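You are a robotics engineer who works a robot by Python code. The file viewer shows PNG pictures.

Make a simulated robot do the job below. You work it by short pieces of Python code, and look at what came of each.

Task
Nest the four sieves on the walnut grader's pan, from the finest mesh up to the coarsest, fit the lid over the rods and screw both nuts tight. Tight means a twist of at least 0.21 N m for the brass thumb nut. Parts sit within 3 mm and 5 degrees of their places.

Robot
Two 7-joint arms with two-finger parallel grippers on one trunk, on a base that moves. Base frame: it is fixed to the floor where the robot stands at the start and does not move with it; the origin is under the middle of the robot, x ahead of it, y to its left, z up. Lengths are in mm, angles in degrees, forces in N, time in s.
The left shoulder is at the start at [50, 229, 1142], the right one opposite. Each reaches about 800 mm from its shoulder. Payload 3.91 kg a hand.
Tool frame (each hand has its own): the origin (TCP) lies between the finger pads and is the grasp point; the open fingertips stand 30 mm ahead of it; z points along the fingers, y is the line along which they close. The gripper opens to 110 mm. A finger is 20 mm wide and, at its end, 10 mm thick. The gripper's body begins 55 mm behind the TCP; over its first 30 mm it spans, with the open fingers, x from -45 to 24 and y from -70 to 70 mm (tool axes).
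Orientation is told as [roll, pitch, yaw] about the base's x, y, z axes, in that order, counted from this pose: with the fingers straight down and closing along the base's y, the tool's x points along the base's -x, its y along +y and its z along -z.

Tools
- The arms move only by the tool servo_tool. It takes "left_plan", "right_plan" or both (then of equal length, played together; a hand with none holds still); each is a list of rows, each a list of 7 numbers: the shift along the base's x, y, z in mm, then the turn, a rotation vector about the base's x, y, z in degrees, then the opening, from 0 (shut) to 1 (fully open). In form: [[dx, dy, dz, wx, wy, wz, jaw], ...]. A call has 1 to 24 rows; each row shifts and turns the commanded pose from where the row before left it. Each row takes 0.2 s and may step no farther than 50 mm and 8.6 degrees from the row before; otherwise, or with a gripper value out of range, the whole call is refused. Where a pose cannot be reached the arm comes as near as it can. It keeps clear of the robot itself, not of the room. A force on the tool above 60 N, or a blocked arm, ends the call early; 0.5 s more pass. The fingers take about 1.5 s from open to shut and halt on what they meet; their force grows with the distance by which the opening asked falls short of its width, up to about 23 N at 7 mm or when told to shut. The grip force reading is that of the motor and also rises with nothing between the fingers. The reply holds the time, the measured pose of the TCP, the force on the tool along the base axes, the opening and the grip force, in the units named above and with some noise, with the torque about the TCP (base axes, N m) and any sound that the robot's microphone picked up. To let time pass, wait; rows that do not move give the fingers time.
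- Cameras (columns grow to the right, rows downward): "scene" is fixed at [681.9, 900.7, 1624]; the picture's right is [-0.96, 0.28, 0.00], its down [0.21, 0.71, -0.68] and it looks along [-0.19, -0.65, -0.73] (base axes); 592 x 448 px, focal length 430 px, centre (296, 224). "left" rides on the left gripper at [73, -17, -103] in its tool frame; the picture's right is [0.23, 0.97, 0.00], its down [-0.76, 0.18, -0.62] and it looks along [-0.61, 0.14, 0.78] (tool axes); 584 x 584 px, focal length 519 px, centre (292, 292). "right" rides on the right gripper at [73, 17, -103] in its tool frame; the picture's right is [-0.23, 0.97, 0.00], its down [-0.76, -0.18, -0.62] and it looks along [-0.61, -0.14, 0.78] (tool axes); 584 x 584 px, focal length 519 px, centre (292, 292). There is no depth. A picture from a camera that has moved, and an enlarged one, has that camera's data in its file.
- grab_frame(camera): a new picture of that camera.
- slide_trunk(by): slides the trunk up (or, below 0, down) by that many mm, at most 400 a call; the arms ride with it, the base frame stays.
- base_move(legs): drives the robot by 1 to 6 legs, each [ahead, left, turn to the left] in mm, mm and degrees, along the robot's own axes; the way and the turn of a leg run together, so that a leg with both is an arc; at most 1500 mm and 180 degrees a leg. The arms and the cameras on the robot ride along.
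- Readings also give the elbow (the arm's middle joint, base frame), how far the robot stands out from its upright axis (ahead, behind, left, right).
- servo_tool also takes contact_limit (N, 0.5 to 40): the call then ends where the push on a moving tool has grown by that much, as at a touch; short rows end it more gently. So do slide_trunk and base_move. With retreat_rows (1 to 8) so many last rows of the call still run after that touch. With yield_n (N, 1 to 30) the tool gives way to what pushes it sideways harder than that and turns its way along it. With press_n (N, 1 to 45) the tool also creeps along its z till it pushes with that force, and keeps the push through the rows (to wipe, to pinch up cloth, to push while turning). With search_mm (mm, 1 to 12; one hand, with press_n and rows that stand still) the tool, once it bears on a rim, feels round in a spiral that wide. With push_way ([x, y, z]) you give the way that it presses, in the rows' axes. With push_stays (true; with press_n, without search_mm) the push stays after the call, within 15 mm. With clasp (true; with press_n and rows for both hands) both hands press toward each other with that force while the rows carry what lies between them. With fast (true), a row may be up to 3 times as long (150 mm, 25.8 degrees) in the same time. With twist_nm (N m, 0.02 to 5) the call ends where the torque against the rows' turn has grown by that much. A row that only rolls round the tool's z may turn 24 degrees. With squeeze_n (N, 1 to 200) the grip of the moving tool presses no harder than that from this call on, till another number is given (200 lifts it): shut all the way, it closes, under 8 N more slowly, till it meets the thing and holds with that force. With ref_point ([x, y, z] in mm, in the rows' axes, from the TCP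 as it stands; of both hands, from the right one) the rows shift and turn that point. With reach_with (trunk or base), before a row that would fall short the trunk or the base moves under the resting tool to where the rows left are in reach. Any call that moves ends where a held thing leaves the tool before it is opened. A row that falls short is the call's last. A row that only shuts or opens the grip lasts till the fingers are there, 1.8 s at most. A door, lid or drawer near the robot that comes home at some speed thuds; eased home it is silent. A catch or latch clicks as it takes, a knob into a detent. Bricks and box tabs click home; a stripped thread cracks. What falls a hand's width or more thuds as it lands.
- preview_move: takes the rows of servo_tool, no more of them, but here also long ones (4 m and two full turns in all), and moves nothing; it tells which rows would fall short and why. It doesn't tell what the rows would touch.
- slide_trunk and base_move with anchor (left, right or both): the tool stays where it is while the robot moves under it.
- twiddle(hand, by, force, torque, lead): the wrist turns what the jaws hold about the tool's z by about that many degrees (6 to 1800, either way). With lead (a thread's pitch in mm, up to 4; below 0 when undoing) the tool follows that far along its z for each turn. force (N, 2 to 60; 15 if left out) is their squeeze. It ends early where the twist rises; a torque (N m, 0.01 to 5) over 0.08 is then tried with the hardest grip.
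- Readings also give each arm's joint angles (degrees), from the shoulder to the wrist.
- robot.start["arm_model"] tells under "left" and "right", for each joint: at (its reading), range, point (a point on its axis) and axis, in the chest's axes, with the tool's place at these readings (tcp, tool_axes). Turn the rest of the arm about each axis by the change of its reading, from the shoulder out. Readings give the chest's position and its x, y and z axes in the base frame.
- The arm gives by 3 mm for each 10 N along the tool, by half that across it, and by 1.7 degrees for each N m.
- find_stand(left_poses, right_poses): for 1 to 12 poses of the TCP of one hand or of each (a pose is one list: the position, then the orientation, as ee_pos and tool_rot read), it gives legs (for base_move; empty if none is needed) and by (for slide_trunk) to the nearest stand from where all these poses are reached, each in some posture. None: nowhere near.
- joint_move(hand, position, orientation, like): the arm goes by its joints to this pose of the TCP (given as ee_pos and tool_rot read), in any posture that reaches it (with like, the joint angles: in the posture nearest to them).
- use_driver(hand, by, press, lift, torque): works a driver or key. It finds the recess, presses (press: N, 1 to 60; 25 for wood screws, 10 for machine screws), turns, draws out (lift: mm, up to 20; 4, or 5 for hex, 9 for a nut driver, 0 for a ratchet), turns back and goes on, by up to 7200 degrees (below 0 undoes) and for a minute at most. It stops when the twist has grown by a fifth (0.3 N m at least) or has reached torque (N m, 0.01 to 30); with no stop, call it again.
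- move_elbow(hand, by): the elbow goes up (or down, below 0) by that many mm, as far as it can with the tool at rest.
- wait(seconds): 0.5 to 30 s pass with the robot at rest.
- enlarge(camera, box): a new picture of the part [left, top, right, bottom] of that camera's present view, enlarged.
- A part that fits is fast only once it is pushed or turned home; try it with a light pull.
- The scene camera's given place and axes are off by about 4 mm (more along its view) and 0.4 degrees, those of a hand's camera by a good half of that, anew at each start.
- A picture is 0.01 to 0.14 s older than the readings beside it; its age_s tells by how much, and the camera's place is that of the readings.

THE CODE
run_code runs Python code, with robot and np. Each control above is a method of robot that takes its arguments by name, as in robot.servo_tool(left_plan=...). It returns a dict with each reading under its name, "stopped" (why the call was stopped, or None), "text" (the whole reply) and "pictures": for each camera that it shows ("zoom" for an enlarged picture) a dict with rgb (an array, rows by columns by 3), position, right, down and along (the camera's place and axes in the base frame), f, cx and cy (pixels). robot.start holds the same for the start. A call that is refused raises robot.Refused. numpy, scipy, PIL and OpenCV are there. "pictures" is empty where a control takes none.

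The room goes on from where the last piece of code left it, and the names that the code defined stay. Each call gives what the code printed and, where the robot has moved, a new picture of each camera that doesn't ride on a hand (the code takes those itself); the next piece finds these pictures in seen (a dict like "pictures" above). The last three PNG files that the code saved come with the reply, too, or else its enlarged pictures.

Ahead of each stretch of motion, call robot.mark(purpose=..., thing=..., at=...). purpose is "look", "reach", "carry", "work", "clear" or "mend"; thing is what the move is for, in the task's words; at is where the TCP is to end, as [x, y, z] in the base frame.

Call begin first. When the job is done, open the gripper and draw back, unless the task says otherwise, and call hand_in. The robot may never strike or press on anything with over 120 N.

Request:
begin()

```text
The code runs in /workdir/runs/start0.
clock: 0.0
left_ee_pos: [303.4, 372.1, 1162.8]
left_tool_rot: [0.0, 0.0, 0.1]
left_ft_force: [0.4, -0.7, 0.7]
left_ft_torque: [-0.02, -0.01, -0.03]
left_grip_width: 110.1
left_gripper_force: 0.1
left_joint angles: [12.7, 119.6, 11.3, 115.6, 127.2, -97.7, 28.0]
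left_elbow: [33.8, 495.9, 1298.9]
right_ee_pos: [347.7, 55.3, 1208.6]
right_tool_rot: [0.0, 0.0, 0.0]
right_ft_force: [-0.1, 0.4, 0.8]
right_ft_torque: [0.01, 0.01, -0.01]
right_grip_width: 110.0
right_gripper_force: 0.1
right_joint angles: [111.9, 0.4, -66.1, 82.3, -69.4, 115.2, -88.8]
right_elbow: [335.0, -211.8, 1262.4]
trunk travel left (down, up): [-362.0, 141.0]
robot x, y, heading: [-0.3, -1.2, 0.4]
stands out: [405.0, 295.0, 570.0, 295.0]
chest position: [0.5, -0.4, 1141.9]
chest axes: [[1.0, 0.0, 0.0], [0.0, 1.0, 0.0], [0.0, 0.0, 1.0]]
at 0 s; pictures: scene
```

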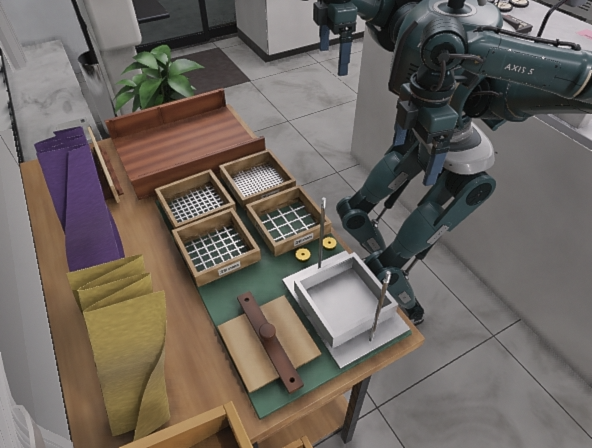

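```python
from PIL import Image
import json
print(robot.start.keys())
print(robot.start['arm_model'])
def save(p,name):
    Image.fromarray(np.asarray(p['rgb']).astype(np.uint8)).save(name)
r=robot.enlarge(camera='scene',box=[140,130,350,300]); z1=r['pictures']['zoom']; save(z1,'z1.png')
r=robot.enlarge(camera='scene',box=[200,190,430,420]); z2=r['pictures']['zoom']; save(z2,'z2.png')
print({k:v for k,v in z2.items() if k!='rgb'}, z2['rgb'].shape)
print(r['text'])
```

```text
dict_keys(['stopped', 'text', 'clock', 'left_ee_pos', 'left_tool_rot', 'left_ft_force', 'left_ft_torque', 'left_grip_width', 'left_gripper_force', 'left_joint angles', 'left_elbow', 'right_ee_pos', 'right_tool_rot', 'right_ft_force', 'right_ft_torque', 'right_grip_width', 'right_gripper_force', 'right_joint angles', 'right_elbow', 'trunk travel left (down, up)', 'robot x, y, heading', 'stands out', 'chest position', 'chest axes', 'pictures', 'arm_model'])
{'left': {'at': [12.67, 119.57, 11.31, 115.58, 127.15, -97.75, 27.98], 'range': [[-66.0, 170.0], [-23.0, 147.0], [-147.0, 147.0], [2.0, 144.0], [-164.0, 164.0], [-115.0, 115.0], [-172.0, 172.0]], 'point': [[50.0, 164.6, 0.0], [50.0, 229.0, 0.0], [39.9, 309.9, 44.8], [34.8, 496.7, 156.9], [124.9, 467.1, 182.0], [303.6, 372.7, 209.8], [303.7, 372.7, 154.8]], 'axis': [[0.0, -1.0, 0.0], [0.9756, 0.0, 0.2194], [0.1083, -0.8698, -0.4815], [0.3784, 0.4839, -0.7891], [-0.8759, 0.4628, -0.1363], [-0.467, -0.8843, -0.0009], [-0.0018, -0.0001, 1.0]], 'slides': [False, False, False, False, False, False, False], 'tcp': [303.9, 372.7, 19.8], 'tool_axes': [[-1.0, -0.0024, -0.0018], [-0.0024, 1.0, 0.0001], [0.0018, 0.0001, -1.0]]}, 'right': {'at': [111.93, 0.43, -66.1, 82.25, -69.36, 115.16, -88.83], 'range': [[-66.0, 170.0], [-23.0, 147.0], [-147.0, 147.0], [2.0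, 144.0], [-164.0, 164.0], [-115.0, 115.0], [-172.0, 172.0]], 'point': [[50.0, -164.6, 0.0], [50.0, -229.0, 0.0], [136.3, -229.7, 34.7], [334.7, -213.1, 123.3], [351.7, -128.8, 170.6], [347.9, 55.8, 257.3], [347.9, 55.8, 202.3]], 'axis': [[0.0, -1.0, 0.0], [0.3735, 0.0, -0.9276], [0.9276, -0.0076, 0.3735], [-0.3443, -0.4052, 0.8469], [-0.0185, 0.9048, 0.4254], [-0.9998, -0.0205, 0.0], [0.0, 0.0002, -1.0]], 'slides': [False, False, False, False, False, False, False], 'tcp': [347.9, 55.8, 67.3], 'tool_axes': [[-1.0, 0.0, 0.0], [0.0, 1.0, 0.0002], [0.0, 0.0002, -1.0]]}}
{'position': array([ 681.9,  900.7, 1624. ]), 'right': array([-0.9602,  0.2795,  0.    ]), 'down': array([ 0.2054,  0.7057, -0.678 ]), 'along': array([-0.1895, -0.651 , -0.735 ]), 'f': 836.7, 'cx': 259.0, 'cy': 66.2, 'age_s': 0.11} (448, 592, 3)
1.95 times; it has an f, cx and cy of its own
at 0 s; pictures: z1.png, z2.png
```

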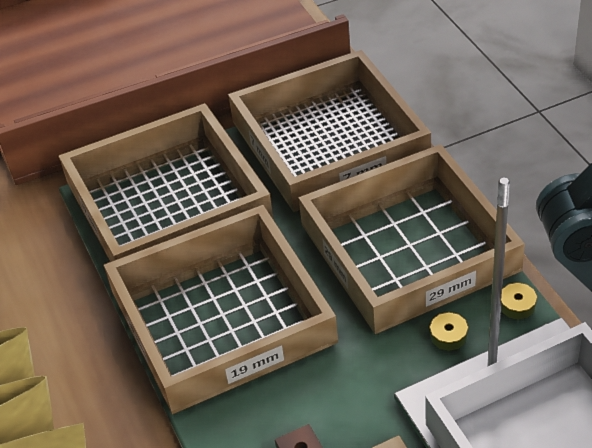

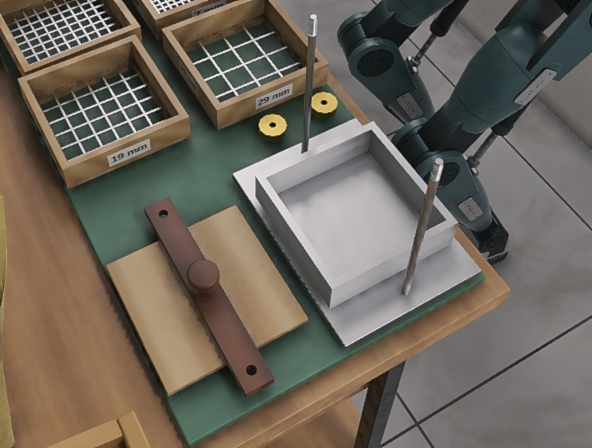

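```python
L0=robot.grab_frame(camera='left')['pictures']['left']; save(L0,'l0.png')
R0=robot.grab_frame(camera='right')['pictures']['right']; save(R0,'r0.png')
for p in (L0,R0): print({k:v for k,v in p.items() if k!='rgb'})
```

```text
{'position': array([ 230.2,  355.7, 1265.9]), 'right': array([-0.2287,  0.9735, -0.0011]), 'down': array([0.7607, 0.1794, 0.6239]), 'along': array([ 0.6075,  0.1419, -0.7816]), 'f': 518.8, 'cx': 292.0, 'cy': 292.0, 'age_s': 0.116}
{'position': array([ 274.8,   73. , 1312.4]), 'right': array([0.2283, 0.9736, 0.0014]), 'down': array([ 0.7621, -0.1796,  0.622 ]), 'along': array([ 0.6059, -0.1409, -0.783 ]), 'f': 518.8, 'cx': 292.0, 'cy': 292.0, 'age_s': 0.11}
at 0 s; pictures: l0.png, r0.png
```

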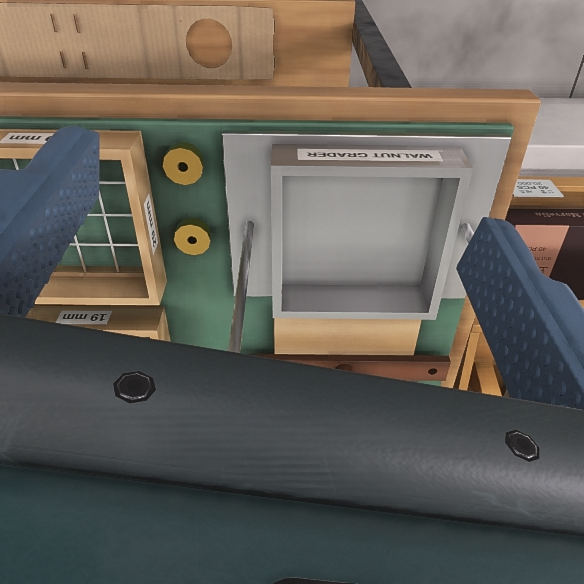

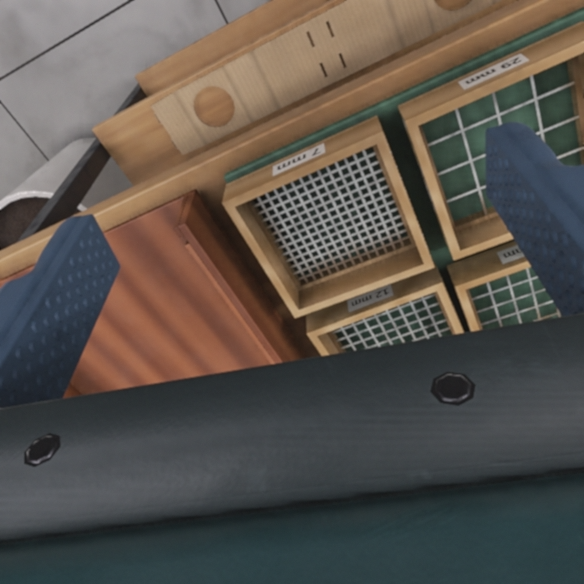

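```python
Z={}
def zoom(cam,box,name):
    p=robot.enlarge(camera=cam,box=box)['pictures']['zoom']; Z[name]=p; save(p,name+'.png'); return p
def ray(p,u,v):
    d=np.array(p['along'])+np.array(p['right'])*(u-p['cx'])/p['f']+np.array(p['down'])*(v-p['cy'])/p['f']
    return np.array(p['position'],float),d/np.linalg.norm(d)
def onz(p,u,v,z):
    o,d=ray(p,u,v); return o+d*(z-o[2])/d[2]
def proj(p,P):
    d=np.array(P,float)-p['position']; a=d@p['along']
    return np.stack([p['cx']+p['f']*(d@p['right'])/a,p['cy']+p['f']*(d@p['down'])/a],-1)
def tri(*obs):
    A=np.zeros((3,3));b=np.zeros(3);rs=[]
    for p,u,v in obs:
        o,d=ray(p,u,v);M=np.eye(3)-np.outer(d,d);A+=M;b+=M@o;rs.append((o,M))
    X=np.linalg.solve(A,b)
    return X.round(1),[round(float(np.linalg.norm(M@(X-o))),1) for o,M in rs]
zoom('scene',[275,235,425,375],'s_pan')
zoom('left',[210,110,520,420],'l_pan')
zoom('scene',[205,280,335,405],'s_lid')
```

```text
at 0 s; pictures: s_pan.png, l_pan.png, s_lid.png
```

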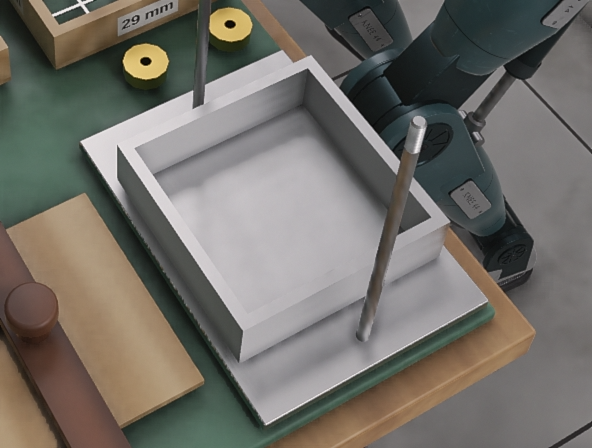

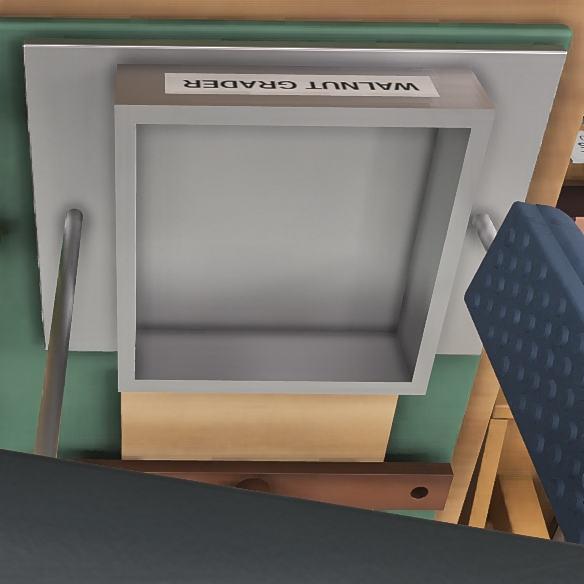

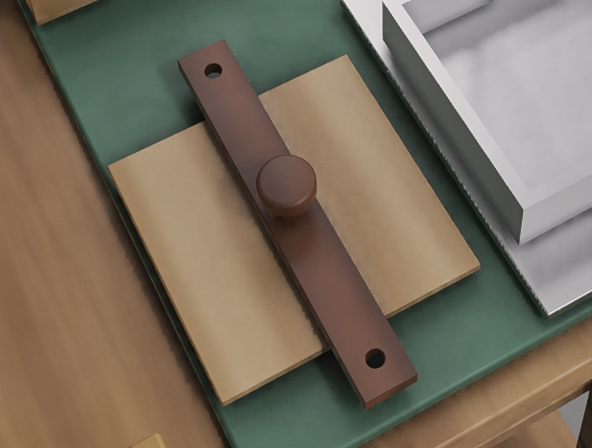

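```python
s,l=Z['s_pan'],Z['l_pan']
for n,a,b in [('pan--',(310,56),(115,105)),('pan-+',(449,221),(495,109)),('pan++',(243,329),(426,394)),('pan+-',(118,144),(119,392)),
 ('in--',(307,69),(136,124)),('in-+',(431,217),(471,128)),('in++',(246,314),(412,382)),('in+-',(134,148),(135,380)),
 ('base--',(284,51),(24,45)),('base-+',(488,301),(569,51)),('base+-',(80,142),(46,350)),('rod+',(363,337),(482,219))]:
    print(n,tri((s,*a),(l,*b)))
print('lidhole+',tri((Z['s_lid'],375,358),(l,419,492)))
zoom('scene',[215,140,335,230],'s_7')
zoom('right',[210,90,470,350],'r_7')
zoom('scene',[145,160,275,295],'s_12')
```

```text
pan-- (array([398.4, 378.1, 903.2]), [0.7, 0.7])
pan-+ (array([365. , 524. , 906.1]), [1.6, 1.6])
pan++ (array([510. , 556.9, 907.6]), [0.8, 0.8])
pan+- (array([543.5, 411.6, 905.9]), [0.7, 0.7])
in-- (array([404.5, 388. , 903.3]), [0.7, 0.7])
in-+ (array([374.5, 518.3, 906.3]), [1.3, 1.3])
in++ (array([505. , 547.9, 906.5]), [0.6, 0.6])
in+- (array([534.5, 417.4, 905.7]), [0.4, 0.4])
base-- (array([398.9, 338.1, 862.1]), [0.2, 0.2])
base-+ (array([348.7, 561.5, 865.8]), [1.9, 1.9])
base+- (array([559.5, 374.4, 864.2]), [0.8, 0.8])
rod+ (array([432.6, 562. , 866. ]), [0.8, 0.8])
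lidhole+ (array([601.7, 599. , 880.1]), [0.3, 0.3])
at 0 s; pictures: s_7.png, r_7.png, s_12.png
```

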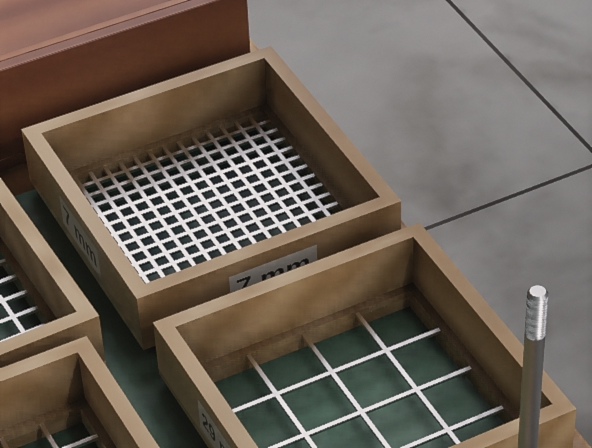

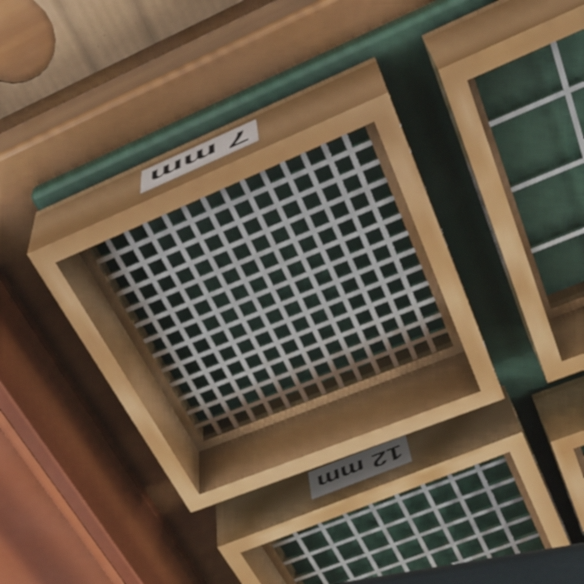

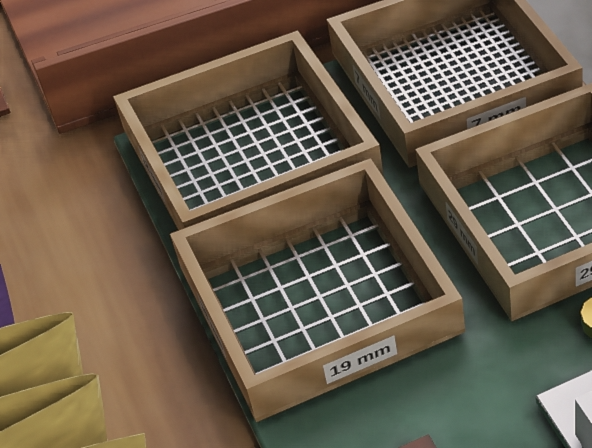

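```python
s,r_=Z['s_7'],Z['r_7']
for n,a,b in [('7--',(271,47),(27,254)),('7-+',(401,199),(389,93)),('7++',(139,297),(504,398)),('7+-',(21,130),(193,511)),
 ('29--',(424,224),(437,68)),('29+-',(153,321),(547,381))]:
    print(n,tri((s,*a),(r_,*b)))
s=Z['s_12']
for n,a,b in [('12--',(298,31),(218,547)),('12-+',(380,143),(523,432))]:
    print(n,tri((s,*a),(r_,*b)))
for n,a in [('12--',(298,31)),('12-+',(380,143)),('12++',(182,222)),('12+-',(114,96)),('19--',(370,159)),('19-+',(462,295)),('19++',(251,387)),('19+-',(171,233))]:
    print(n,onz(s,*a,905).round(1))
zoom('scene',[280,190,360,280],'s_nut')
zoom('left',[110,120,270,280],'l_nut')
zoom('left',[0,110,240,350],'l_29')
```

```text
7-- (array([484.1, -40.5, 891.1]), [1.2, 1.2])
7-+ (array([450.4, 109.5, 895.6]), [0.4, 0.4])
7++ (array([596.3, 142.7, 897.1]), [1.5, 1.5])
7+- (array([631.1,  -4.9, 894.3]), [1.9, 1.9])
29-- (array([444.8, 128.3, 893.8]), [0.8, 0.8])
29+- (array([592.6, 161.2, 896.5]), [0.9, 0.9])
12-- (array([655.5,   2.3, 894.8]), [2.5, 2.5])
12-+ (array([616.8, 149.5, 897.9]), [1.4, 1.4])
12-- [654.5  18.1 905. ]
12-+ [616.5 158.3 905. ]
12++ [760.6 196.3 905. ]
12+- [796.8  54.1 905. ]
19-- [626.4 172.3 905. ]
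19-+ [591.7 312.4 905. ]
19++ [733.1 347.6 905. ]
19+- [768.7 204.4 905. ]
at 0 s; pictures: s_nut.png, l_nut.png, l_29.png
```

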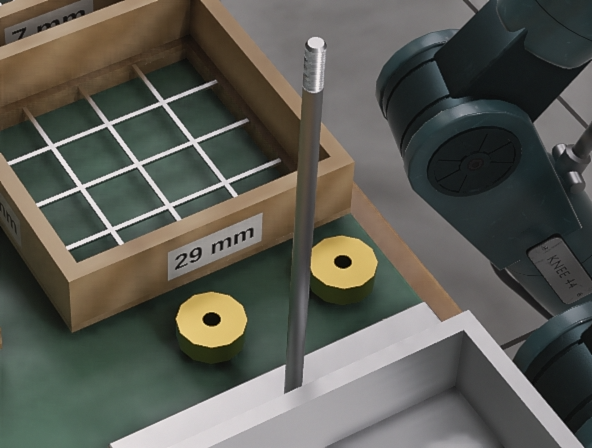

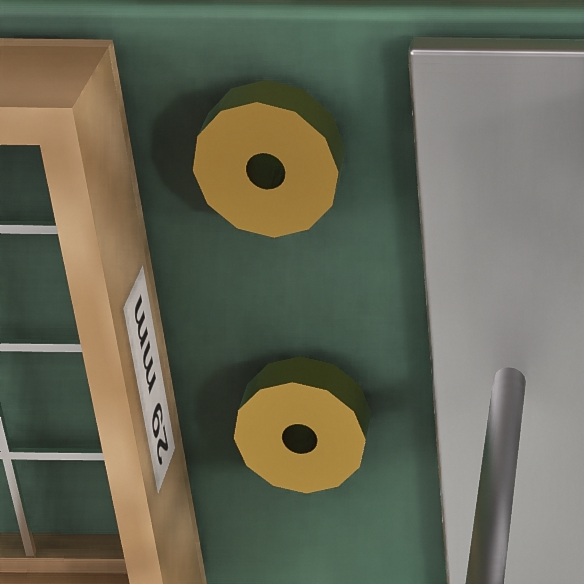

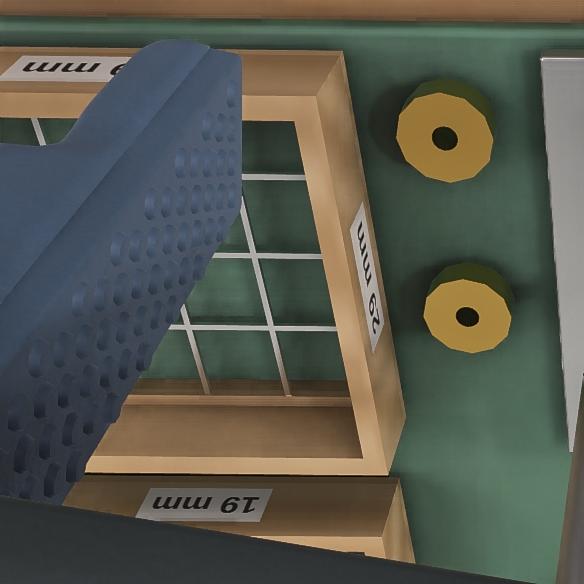

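```python
from scipy.optimize import least_squares
from scipy.spatial.transform import Rotation as Rot
import cv2
P0=dict(a=75,b=68,zs=897,zp=905,zb=864,bx=82,by=115,ry=97,zr=1090,
 pan_x=454,pan_y=468,pan_t=13,s7_x=540,s7_y=52,s7_t=13,s12_x=710,s12_y=95,s12_t=14,s19_x=680,s19_y=255,s19_t=13,s29_x=500,s29_y=218,s29_t=13,
 lid_x=628,lid_y=505,lid_t=13,la=75,zl=870,barx=14,bary=112,zbar=880,zk=905,n1_x=430,n1_y=310,n2_x=485,n2_y=325,zn=870)
for c in ('scene','left','right'):
    for k in range(6): P0[f'{c}{k}']=0.
def W(P,o,x,y,z):
    t=np.radians(P[o+'_t']);return np.array([P[o+'_x']+x*np.cos(t)-y*np.sin(t),P[o+'_y']+x*np.sin(t)+y*np.cos(t),z])
def pt(P,name):
    o,k,sg=name.split(':'); s=[1 if c=='+' else -1 for c in sg]
    if o in('n1','n2'): return np.array([P[o+'_x'],P[o+'_y'],P['zn']])
    if o=='lid':
        if k=='o': return W(P,o,s[0]*P['la'],s[1]*P['la'],P['zl'])
        if k=='bar': return W(P,o,s[0]*P['barx'],s[1]*P['bary'],P['zbar'])
        if k=='hole': return W(P,o,0,s[0]*P['ry'],P['zbar'])
        if k=='knob': return W(P,o,0,0,P['zk'])
    z=P['zp'] if o=='pan' else P['zs']
    if k=='o': return W(P,o,s[0]*P['a'],s[1]*P['a'],z)
    if k=='i': return W(P,o,s[0]*P['b'],s[1]*P['b'],z)
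    if k=='base': return W(P,o,s[0]*P['bx'],s[1]*P['by'],P['zb'])
    if k=='rodb': return W(P,o,0,s[0]*P['ry'],P['zb'])
    if k=='rodt': return W(P,o,0,s[0]*P['ry'],P['zr'])
def cor(P,p,cam):
    A=np.array([p['right'],p['down'],p['along']],float).T
    U,_,Vt=np.linalg.svd(A);A=U@Vt
    q=dict(p); q['position']=np.array(p['position'],float)+A@np.array([P[f'{cam}{k}'] for k in range(3)])
    B=A@Rot.from_rotvec(np.radians([P[f'{cam}{k}'] for k in range(3,6)])).as_matrix()
    q['right'],q['down'],q['along']=B.T; return q
CAM={'s':'scene','l':'left','r':'right'}
OBS=[]
def add(img,d):
    for n,uv in d.items(): OBS.append((img,n,uv))
add('s_pan',{'pan:o:--':(310,56),'pan:o:-+':(449,221),'pan:o:++':(243,329),'pan:o:+-':(118,144),'pan:i:--':(307,69),'pan:i:-+':(431,217),'pan:i:+-':(134,148),'pan:base:--':(284,51),'pan:base:-+':(488,301),'pan:base:+-':(80,142),'pan:base:++':(266,423),'pan:rodb:+':(363,337),'pan:rodt:+':(419,121),'n1::':(230,24),'n2::':(146,61)})
add('l_pan',{'pan:o:--':(115,105),'pan:o:-+':(495,109),'pan:o:++':(426,394),'pan:o:+-':(119,392),'pan:i:--':(136,124),'pan:i:-+':(471,128),'pan:i:++':(412,382),'pan:i:+-':(135,380),'pan:base:--':(24,45),'pan:base:-+':(569,51),'pan:base:+-':(46,350),'pan:rodb:+':(482,219),'pan:rodb:-':(74,215),'lid:hole:+':(419,492),'lid:bar:-+':(453,475),'lid:bar:++':(444,510)})
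add('s_lid',{'lid:o:--':(347,55),'lid:o:-+':(480,265),'lid:o:++':(223,401),'lid:o:+-':(108,164),'lid:bar:--':(224,39),'lid:bar:+-':(178,59),'lid:bar:-+':(417,373),'lid:bar:++':(365,401),'lid:hole:-':(213,71),'lid:hole:+':(375,358),'lid:knob:':(287,181)})
add('s_7',{'s7:o:--':(271,47),'s7:o:-+':(401,199),'s7:o:++':(139,297),'s7:o:+-':(21,130),'s29:o:--':(424,224),'s29:o:+-':(153,321),'pan:rodt:-':(538,291)})
add('r_7',{'s7:o:--':(27,254),'s7:o:-+':(389,93),'s7:o:++':(504,398),'s7:o:+-':(193,511),'s29:o:--':(437,68),'s29:o:+-':(547,381),'s12:o:--':(218,547),'s12:o:-+':(523,432),'s7:i:--':(56,262),'s7:i:-+':(374,122),'s7:i:++':(480,391),'s7:i:+-':(199,494),'s29:i:--':(467,80)})
add('s_12',{'s12:o:--':(298,31),'s12:o:-+':(380,143),'s12:o:++':(182,222),'s12:o:+-':(114,96),'s19:o:--':(370,159),'s19:o:-+':(462,295),'s19:o:++':(251,387),'s19:o:+-':(171,233),'s29:o:++':(511,287),'s29:o:+-':(416,149)})
add('s_nut',{'s29:o:-+':(354,162),'s29:o:++':(71,292),'n1::':(343,262),'n2::':(212,319),'pan:rodt:-':(316,43)})
add('l_nut',{'n1::':(265,171),'n2::':(299,438),'s29:o:-+':(73,108),'s29:i:-+':(40,145),'pan:base:--':(410,52),'pan:rodb:-':(510,379)})
add('l_29',{'s29:o:++':(388,474),'s29:i:++':(362,458),'s19:o:-+':(381,537)})
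def fit(P0,OBS,verbose=True):
    keys=list(P0)
    def res(x):
        P=dict(zip(keys,x));out=[];cs={}
        for img,n,uv in OBS:
            if img not in cs: cs[img]=cor(P,Z[img],CAM[img[0]])
            out+=list((proj(cs[img],pt(P,n))-(np.array(uv)+0.5))/1.2)
        for c,sp,sr in (('scene',4,.4),('left',2.2,.22),('right',2.2,.22)):
            out+=[P[f'{c}{k}']/(sp*(1.5 if k==2 else 1)/1.4) for k in range(3)]+[P[f'{c}{k}']/(sr/1.4) for k in range(3,6)]
        return np.array(out)
    so=least_squares(res,[P0[k] for k in keys],loss='soft_l1',f_scale=2)
    sd=np.sqrt(np.diag(np.linalg.pinv(so.jac.T@so.jac)))
    if verbose:
        print('rms',np.sqrt(np.mean(so.fun**2)))
        print(', '.join(f'{k}={v:.2f}±{s:.2f}' for k,v,s in zip(keys,so.x,sd)))
        for i,o in enumerate(OBS):
            e=so.fun[2*i:2*i+2]
            if np.abs(e).max()>2: print(o,e.round(1))
    return dict(zip(keys,so.x))
P=fit(P0,OBS)
S0=robot.start['pictures']['scene']
sc=cor(P,S0,'scene')
for uv in [(424,335),(326,219),(265,135),(225,100)]: print(onz(sc,*uv,850).round())
for uv in [(540,97),(0,88)]: print(onz(cor(P,L0,'left'),*uv,850).round())
zoom('scene',[290,130,520,448],'s_base')
```

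```text
rms 0.9333413582834643
a=74.45±0.38, b=66.38±0.35, zs=904.10±2.53, zp=910.41±2.41, zb=869.70±2.61, bx=81.69±0.47, by=113.86±0.62, ry=95.75±0.51, zr=1087.13±1.85, pan_x=450.40±1.56, pan_y=465.71±1.65, pan_t=12.66±0.13, s7_x=534.41±1.97, s7_y=53.61±1.78, s7_t=12.62±0.15, s12_x=701.96±2.61, s12_y=95.23±1.77, s12_t=14.18±0.26, s19_x=675.47±2.42, s19_y=250.24±1.52, s19_t=13.21±0.27, s29_x=497.28±1.74, s29_y=217.48±1.40, s29_t=12.52±0.14, lid_x=619.17±2.11, lid_y=503.03±1.89, lid_t=12.49±0.16, la=74.31±0.46, zl=872.17±2.77, barx=14.44±0.30, bary=112.18±0.67, zbar=882.49±2.61, zk=907.06±2.80, n1_x=426.01±1.55, n1_y=310.08±1.39, n2_x=493.79±1.73, n2_y=325.19±1.42, zn=878.62±2.63, scene0=-1.11±2.03, scene1=-2.53±2.34, scene2=-5.14±4.02, scene3=0.27±0.11, scene4=0.29±0.10, scene5=0.18±0.10, left0=-0.87±1.35, left1=-0.38±1.29, left2=-0.30±1.59, left3=0.06±0.12, left4=-0.03±0.12, left5=-0.11±0.11, right0=1.11±1.51, right1=-0.79±1.32, right2=0.90±1.71, right3=0.10±0.13, right4=0.06±0.13, right5=-0.04±0.12
('s_7', 's29:o:--', (424, 224)) [-2.7 -1. ]
('s_nut', 's29:o:++', (71, 292)) [-0.5 -9.5]
[316. 570. 850.]
[398. 211. 850.]
[ 460. -179.  850.]
[ 542. -412.  850.]
[316. 575. 850.]
[407. 161. 850.]
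at 0 s; pictures: s_base.png
```

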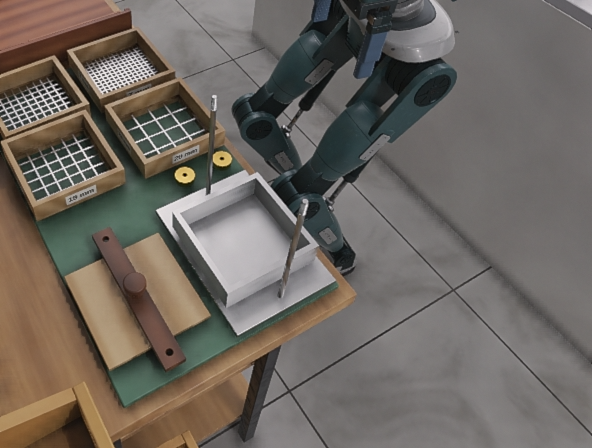

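```python
OBS=[o for o in OBS if not(o[0]=='s_nut' and o[1]=='s29:o:++')]
zoom('left',[85,245,185,345],'l_wall')
zoom('scene',[225,295,315,365],'s_knob')
zoom('scene',[170,225,270,300],'s_19')
```

```text
at 0 s; pictures: l_wall.png, s_knob.png, s_19.png
```

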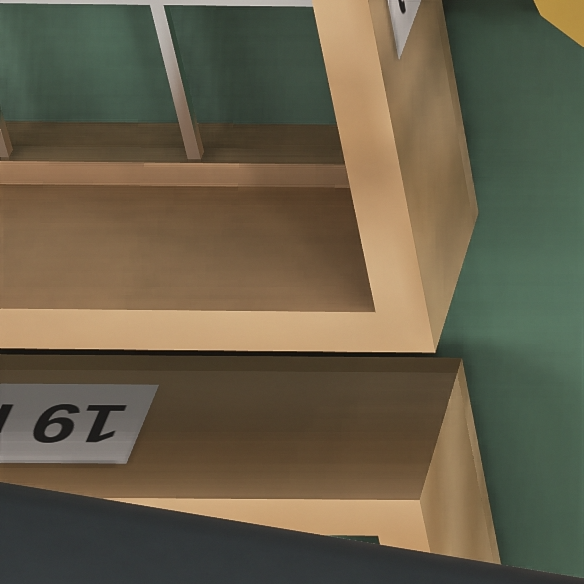

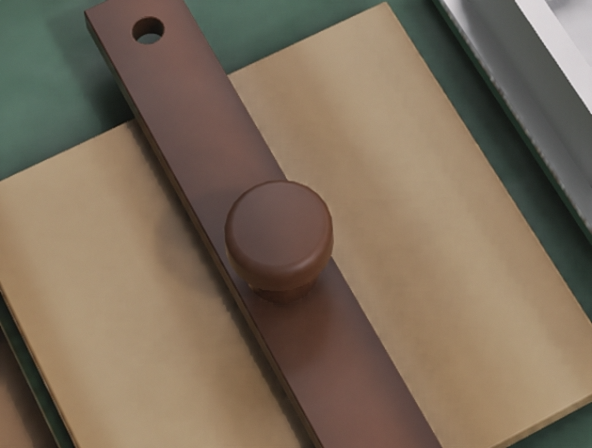

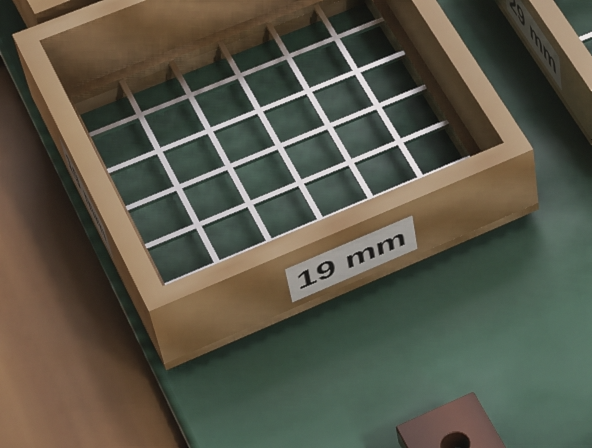

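```python
add('l_wall',{'s29:o:++':(435,353),'s29:i:++':(374,311),'s19:o:-+':(419,499),'s19:i:-+':(378,536)})
add('s_19',{'s19:o:-+':(533,149),'s19:o:++':(150,310),'s19:o:+-':(12,35),'s19:i:-+':(502,143),'s19:i:++':(165,284),'s19:i:+-':(40,41)})
add('s_knob',{'lid:hole:-':(148,30),'lid:o:--':(386,2)})
P=fit(P,OBS)
def z_at(img,uv,xy):
    o,d=ray(cor(P,Z[img],CAM[img[0]]),uv[0]+.5,uv[1]+.5); t=((np.array(xy)-o[:2])@d[:2])/(d[:2]@d[:2]); X=o+t*d; return X[2].round(1),np.linalg.norm(X[:2]-xy).round(1)
def loc(o,X):
    t=np.radians(P[o+'_t']);d=np.array(X[:2])-[P[o+'_x'],P[o+'_y']];return np.array([d[0]*np.cos(t)+d[1]*np.sin(t),-d[0]*np.sin(t)+d[1]*np.cos(t),X[2]])
def on_plane(img,uv,o,axis,val):
    oo,d=ray(cor(P,Z[img],CAM[img[0]]),uv[0]+.5,uv[1]+.5); a=loc(o,oo);b=loc(o,oo+d)-a; return (a+b*(val-a[axis])/b[axis]).round(1)
print('wall bottom',z_at('l_wall',(478,211),pt(P,'s29:o:++')[:2]),z_at('l_wall',(461,358),pt(P,'s19:o:-+')[:2]),z_at('s_19',(167,369),pt(P,'s19:o:++')[:2]),z_at('s_19',(538,207),pt(P,'s19:o:-+')[:2]))
st=on_plane('l_wall',(200,186),'s29',0,P['b']);print('step',st)
e=on_plane('l_wall',(200,163),'s29',2,st[2]);print('step inner',e)
print('lip bottom',on_plane('l_wall',(250,124),'s29',0,e[0]))
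print('knob',[on_plane('s_knob',uv,'lid',2,P['zk']-4) for uv in [(225,235),(333,232),(279,180)]])
print('hole',[on_plane('s_knob',uv,'lid',2,P['zbar']) for uv in [(132,30),(164,30)]])
print('nut',[on_plane('l_nut',uv,'pan',2,P['zn']) for uv in [(193,167),(339,173),(257,102),(274,237),(246,171),(285,171)]])
print('rod',[on_plane('l_nut',uv,'pan',2,P['zb']) for uv in [(494,379),(526,379)]])
print('nut bottom', z_at('l_nut',(267,80),onz(cor(P,Z['l_nut'],'left'),257,102,P['zn'])[:2]))
print('lid bottom', z_at('s_lid',(224,406),pt(P,'lid:o:++')[:2]), 'bar bottom',z_at('s_lid',(365,410),pt(P,'lid:bar:++')[:2]))
gs={o:W(P,o,-70.5,0,905) for o in('s7','s12','s19','s29','pan')}
print(gs)
for yaw in (103,-77):
    rp=[list(g)+[0,0,yaw] for g in gs.values()]+[list(gs['pan'][:2])+[1150,0,0,yaw]]
    lp=[[P['lid_x'],P['lid_y'],910,0,0,13],[P['pan_x'],P['pan_y'],1150,0,0,13]]
    print(robot.find_stand(left_poses=lp,right_poses=rp)['text'])
    print(robot.find_stand(left_poses=lp+rp)['text'])
```

```text
rms 0.6550311883339738
a=74.49±0.37, b=66.36±0.33, zs=903.96±2.45, zp=910.63±2.36, zb=869.97±2.55, bx=81.69±0.46, by=113.83±0.60, ry=95.71±0.49, zr=1087.12±1.83, pan_x=450.50±1.53, pan_y=465.64±1.61, pan_t=12.67±0.13, s7_x=534.57±1.92, s7_y=53.34±1.75, s7_t=12.61±0.15, s12_x=702.10±2.53, s12_y=94.99±1.75, s12_t=14.20±0.25, s19_x=676.09±2.31, s19_y=250.26±1.44, s19_t=13.08±0.16, s29_x=497.62±1.70, s29_y=217.24±1.38, s29_t=12.45±0.13, lid_x=619.23±2.05, lid_y=503.10±1.85, lid_t=12.56±0.15, la=74.22±0.43, zl=872.59±2.68, barx=14.43±0.30, bary=112.07±0.64, zbar=882.83±2.54, zk=907.41±2.75, n1_x=426.17±1.52, n1_y=310.02±1.36, n2_x=493.95±1.69, n2_y=325.14±1.39, zn=878.84±2.57, scene0=-0.88±2.00, scene1=-2.25±2.21, scene2=-4.69±3.86, scene3=0.29±0.09, scene4=0.27±0.10, scene5=0.17±0.09, left0=-0.80±1.33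, left1=-0.34±1.28, left2=-0.48±1.58, left3=0.03±0.11, left4=-0.05±0.11, left5=-0.13±0.11, right0=1.02±1.49, right1=-0.70±1.31, right2=1.08±1.68, right3=0.10±0.13, right4=0.04±0.13, right5=-0.03±0.12
('s_7', 's7:o:-+', (401, 199)) [0.4 2. ]
('s_7', 's29:o:--', (424, 224)) [-2.8 -0.9]
('s_12', 's19:o:++', (251, 387)) [-2.9  1. ]
wall bottom (np.float64(867.8), np.float64(0.1)) (np.float64(868.2), np.float64(0.2)) (np.float64(868.3), np.float64(0.2)) (np.float64(868.8), np.float64(0.4))
step [ 66.4  31.3 872.6]
step inner [ 61.7  32.2 872.6]
lip bottom [ 61.7  37.5 861.7]
knob [array([ 14. ,  -7.6, 903.4]), array([-14. ,   6.8, 903.4]), array([ -7.9, -16.2, 903.4])]
hole [array([  4.6, -98.1, 882.8]), array([ -4.3, -93.2, 882.8])]
nut [array([ -58.6, -162.2,  878.8]), array([ -57.6, -130.3,  878.8]), array([ -73.7, -146.4,  878.8]), array([ -41.9, -146.4,  878.8]), array([ -57.8, -150.7,  878.8]), array([ -57.9, -142.2,  878.8])]
rod [array([-2.00e-01, -9.95e+01,  8.70e+02]), array([-3.00e-01, -9.18e+01,  8.70e+02])]
nut bottom (np.float64(866.9), np.float64(0.3))
lid bottom (np.float64(866.2), np.float64(0.6)) bar bottom (np.float64(871.9), np.float64(0.2))
{'s7': array([465.77053915,  37.95026232, 905.        ]), 's12': array([633.75563311,  77.68954374, 905.        ]), 's19': array([607.41531458, 234.31520768, 905.        ]), 's29': array([428.78232208, 202.03451855, 905.        ]), 'pan': array([381.71273191, 450.17651187, 905.        ])}
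legs: [[75.0, 225.0, 0.0], [0.0, 0.0, 15.0]]
by: 0.0
legs: [[75.0, 75.0, 0.0], [0.0, 0.0, -15.0]]
by: 0.0
legs: [[75.0, 225.0, 0.0], [0.0, 0.0, 15.0]]
by: 0.0
legs: [[75.0, 75.0, 0.0], [0.0, 0.0, -15.0]]
by: 0.0
at 0 s; pictures: scene
```

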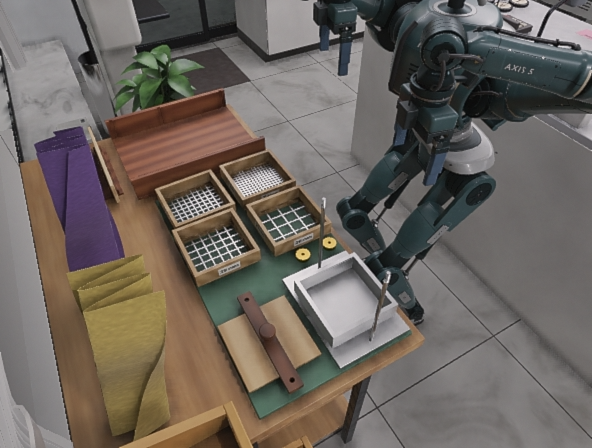

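```python
zoom('scene',[290,0,400,90],'s_rh')
zoom('scene',[350,10,530,200],'s_lh')
```

```text
at 0 s; pictures: s_rh.png, s_lh.png
```

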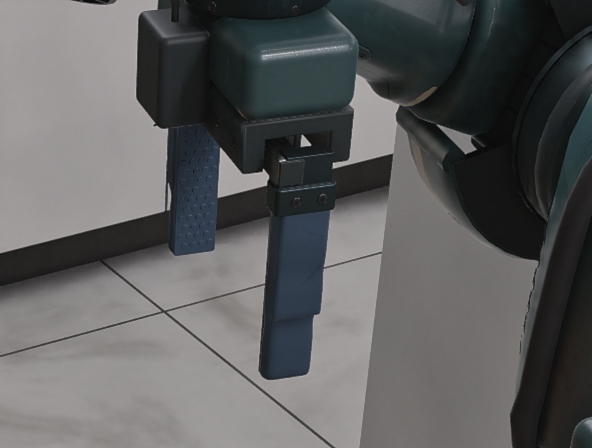

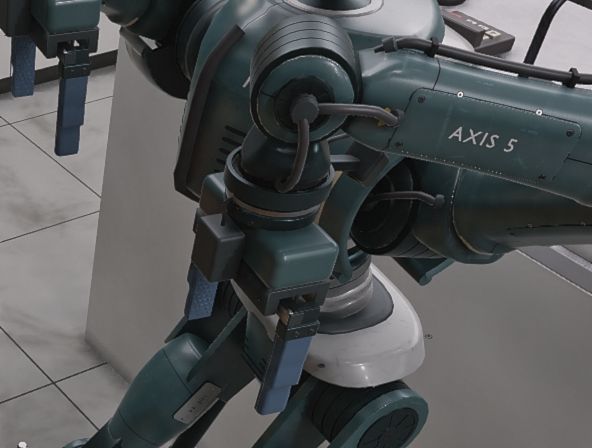

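```python
AM=robot.start['arm_model']
R_down=np.diag([-1.,1,-1])
def Rtool(rpy): return Rot.from_euler('xyz',rpy,degrees=True).as_matrix()@R_down
def fk(h,q):
    m=AM[h];R=np.eye(3);t=np.zeros(3);pts=[]
    for i in range(7):
        p=np.array(m['point'][i]);a=np.array(m['axis'][i]);a=a/np.linalg.norm(a)
        pts.append(R@p+t)
        Ri=Rot.from_rotvec(a*np.radians(q[i]-m['at'][i])).as_matrix()
        t=R@(p-Ri@p)+t;R=R@Ri
    return R@np.array(m['tcp'])+t,R@np.array(m['tool_axes']).T,np.array(pts)
def ik(h,q0,pos,rpy,base,cz=1142):
    Rb=Rot.from_euler('z',base[2],degrees=True).as_matrix();c=np.array([base[0],base[1],cz])
    pc=Rb.T@(np.array(pos)-c);Rc=Rb.T@Rtool(rpy);rg=np.array(AM[h]['range'])
    q0=np.clip(q0,rg[:,0]+.1,rg[:,1]-.1)
    def f(q):
        p,R,_=fk(h,q);return np.r_[p-pc,np.degrees(Rot.from_matrix(R@Rc.T).as_rotvec())*5,(q-q0)*0.02]
    s=least_squares(f,q0,bounds=(rg[:,0],rg[:,1]))
    return s.x,np.linalg.norm(s.fun[:6]),Rb@fk(h,s.x)[2][3]+c
base=(58,218,12.7)
for yaw in(-77,103):
    q=np.array(AM['right']['at'])
    for n in('s7','pan','s12','s19','s29','top'):
        g=gs[n].copy() if n!='top' else gs['pan']+[0,0,240]
        if n=='pan': g[2]=950
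        q,e,el=ik('right',q,g,[0,0,yaw],base);print(yaw,n,q.round(),round(e,1),el.round())
for yaw in(13,103,-77):
    q=np.array(AM['left']['at'])
    for g in ([619,503,915],[450,466,1150],[426,310,895],[429,559,1120]):
        q,e,el=ik('left',q,g,[0,0,yaw],base);print('L',yaw,g,q.round(),round(e,1),el.round())
print([onz(sc,*uv,0).round() for uv in[(520,320),(592,372),(355,150)]])
```

```text
-77 s7 [ 78.  68. -87. 126. -98.  87. -32.] 0.0 [ 348. -238. 1116.]
-77 pan [ 86. -12. -86.  78. -95.  94.  -0.] 0.0 [ 429.  154. 1121.]
-77 s12 [ 82.  45. -86.  83. -95.  87. -52.] 0.0 [ 429. -142. 1110.]
-77 s19 [ 83.  23. -87.  75. -97.  88. -38.] 0.0 [ 464.  -30. 1105.]
-77 s29 [ 80.  36. -88. 120. -99.  91.  -6.] 0.0 [ 446.  -98. 1095.]
-77 top [107. -16. -72.  66. -80. 109.  -4.] 0.0 [ 405.  168. 1235.]
103 s7 [ 124.   42. -147.  137. -107.   56. -172.] 86.5 [ 401. -145. 1262.]
103 pan [  92.  -11.  -92.   84.  -90.   87. -172.] 25.1 [ 433.  148. 1152.]
103 s12 [ 118.   32. -147.  113. -110.   44. -172.] 148.2 [ 430.  -90. 1256.]
103 s19 [ 121.    9. -147.  105.  -92.   34. -172.] 120.5 [ 432.   30. 1285.]
103 s29 [ 114.   24. -126.  125.  -90.   58. -172.] 32.6 [ 444.  -45. 1250.]
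103 top [  99.  -16.  -63.   76.  -89.  115. -172.] 36.3 [ 416.  168. 1197.]
L 13 [619, 503, 915] [-66. 147.  50.  85. 113. -58.  41.] 92.5 [ 266.  660. 1239.]
L 13 [450, 466, 1150] [-43. 147.  62.  95. 128. -89.  52.] 0.0 [ 208.  644. 1333.]
L 13 [426, 310, 895] [-66. 147.  59. 123.  98. -56.  83.] 97.7 [ 267.  658. 1242.]
L 13 [429, 559, 1120] [-49. 130.  66. 100. 117. -94.  46.] 0.0 [ 170.  708. 1278.]
L 103 [619, 503, 915] [-66. 147.  50.  85. 113. -58. 131.] 92.4 [ 266.  660. 1239.]
L 103 [450, 466, 1150] [-43. 147.  62.  95. 128. -89. 142.] 0.0 [ 208.  644. 1334.]
L 103 [426, 310, 895] [-66. 147.  59. 122.  98. -56. 172.] 97.7 [ 267.  658. 1242.]
L 103 [429, 559, 1120] [-48. 130.  66. 100. 117. -94. 136.] 0.0 [ 169.  708. 1278.]
L -77 [619, 503, 915] [-66. 147.  50.  85. 113. -58. -49.] 92.5 [ 266.  660. 1239.]
L -77 [450, 466, 1150] [-43. 147.  62.  95. 128. -89. -38.] 0.0 [ 208.  644. 1333.]
L -77 [426, 310, 895] [-66. 147.  59. 123.  98. -56.  -7.] 97.7 [ 267.  658. 1242.]
L -77 [429, 559, 1120] [-49. 130.  66. 100. 117. -94. -44.] 0.0 [ 170.  708. 1278.]
[array([-513.,  261.,    0.]), array([-640.,  540.,    0.]), array([ -279., -1047.,     0.])]
at 0 s; pictures: none, as the robot has not moved
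```

```python
def show(r,hands=('left','right')):
    print('stopped:',r['stopped'],'clock',r['clock'])
    for h in hands:
        print(h,*[f"{k}={r.get(h+'_'+k)}" for k in('ee_pos','tool_rot','ft_force','ft_torque','grip_width','gripper_force','joint angles','elbow')])
d=Rot.from_euler('z',-(0.4+6.15),degrees=True).apply([55.1,249.2,0])
robot.mark(purpose='reach',thing='7 mm sieve',at=[383,377,1208])
ST=robot.base_move(legs=[[float(d[0]),float(d[1]),12.3]])
print(ST['text'])
def grab(cam,name):
    r=robot.grab_frame(camera=cam);p=r['pictures'][cam];Z[name]=p;save(p,name+'.png');return r
r=grab('right','r1');print(r.keys());grab('left','l1');
```

```text
clock: 3.0
left_ee_pos: [273.4, 681.4, 1161.8]
left_tool_rot: [0.0, -0.1, 12.5]
left_ft_force: [0.3, -0.4, -0.3]
left_ft_torque: [-0.04, -0.01, 0.0]
left_grip_width: 110.1
left_gripper_force: 0.0
left_joint angles: [12.7, 119.6, 11.3, 115.6, 127.2, -97.7, 28.0]
left_elbow: [-14.1, 742.6, 1300.9]
right_ee_pos: [384.7, 380.7, 1210.3]
right_tool_rot: [0.0, -0.1, 12.4]
right_ft_force: [-0.3, 0.6, -0.4]
right_ft_torque: [0.02, 0.02, 0.0]
right_grip_width: 110.0
right_gripper_force: 0.1
right_joint angles: [111.9, 0.4, -66.1, 82.3, -69.4, 115.2, -88.8]
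right_elbow: [426.6, 115.8, 1267.2]
trunk travel left (down, up): [-362.0, 141.0]
robot x, y, heading: [56.1, 252.6, 12.2]
stands out: [405.0, 295.0, 570.0, 295.0]
chest position: [56.9, 252.7, 1142.3]
chest axes: [[0.9767, 0.2145, -0.0001], [-0.2145, 0.9767, -0.0003], [0.0, 0.0003, 1.0]]
dict_keys(['stopped', 'text', 'taken', 'pictures'])
at 3 s; pictures: scene, r1.png, l1.png
```

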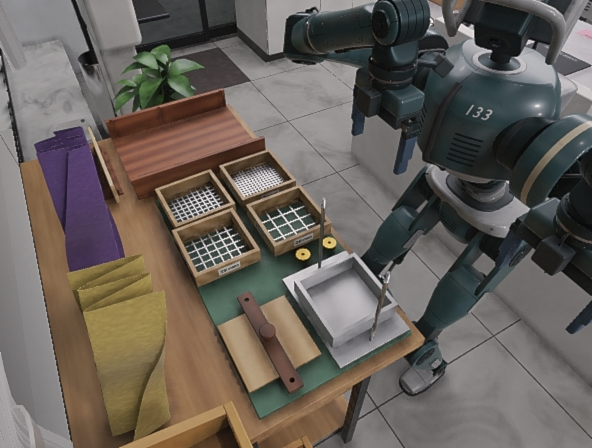

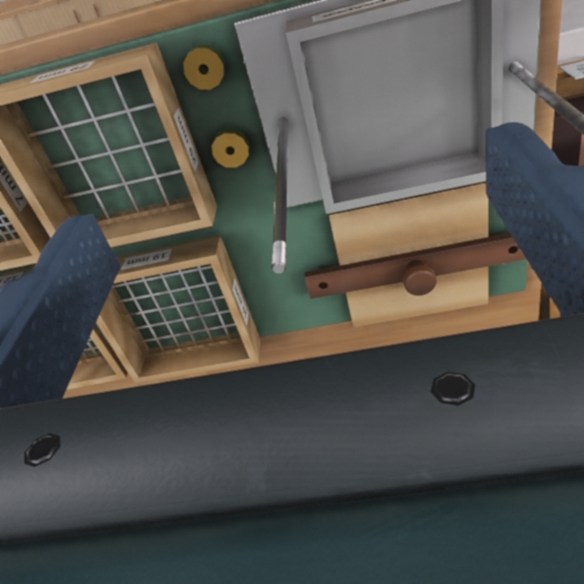

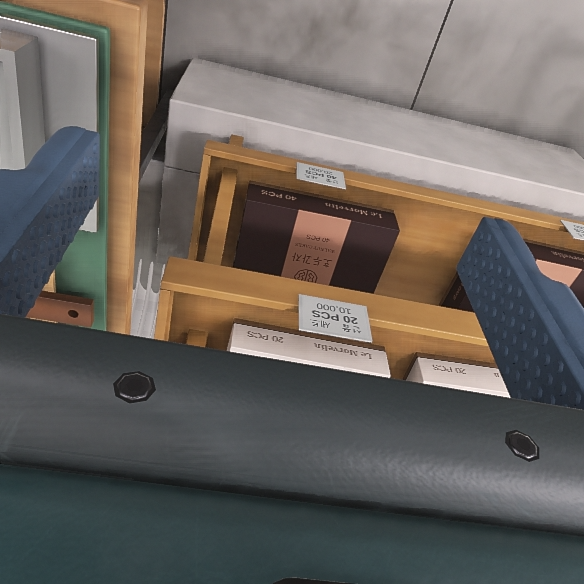

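```python
for i in range(4):
    p=robot.grab_frame(camera='right')['pictures']['right'];print(p['position'],p['along'])
def overlay(name,names,fn=None,scale=1):
    p=Z[name];c=cor(P,p,CAM[name[0]]);im=np.ascontiguousarray(p['rgb']).astype(np.uint8).copy()
    if scale!=1: im=cv2.resize(im,None,fx=scale,fy=scale,interpolation=cv2.INTER_CUBIC)
    for n in names:
        X=pt(P,n) if isinstance(n,str) else n
        uv=proj(c,X)*scale-.5
        if 0<uv[0]<im.shape[1] and 0<uv[1]<im.shape[0]:
            cv2.circle(im,tuple(int(round(a*16)) for a in uv),24,(255,0,0),-1,cv2.LINE_AA,4)
    Image.fromarray(im).save(fn or name+'.png')
ALL=[f'{o}:{k}:{s}' for o in('pan','s7','s12','s19','s29') for k in 'oi' for s in('--','-+','++','+-')]+[f'{k}:{s}' for k in('pan:base','lid:o','lid:bar') for s in('--','-+','++','+-')]+[f'{k}:{s}' for k in('pan:rodb','pan:rodt','lid:hole') for s in '+-']+['n1::','n2::','lid:knob:']
zoom('right',[220,0,560,340],'r_pan');overlay('r_pan',ALL,scale=2)
zoom('right',[0,30,360,390],'r_29');overlay('r_29',ALL,scale=2)
overlay('l1',ALL,scale=2)
```

```text
[ 310.3  381.6 1311. ] [ 0.6222 -0.0074 -0.7828]
[ 310.3  381.6 1311. ] [ 0.6222 -0.0074 -0.7828]
[ 310.3  381.6 1311. ] [ 0.6222 -0.0074 -0.7828]
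[ 310.3  381.6 1311. ] [ 0.6222 -0.0074 -0.7828]
at 3 s; pictures: r_pan.png, r_29.png, l1.png
```

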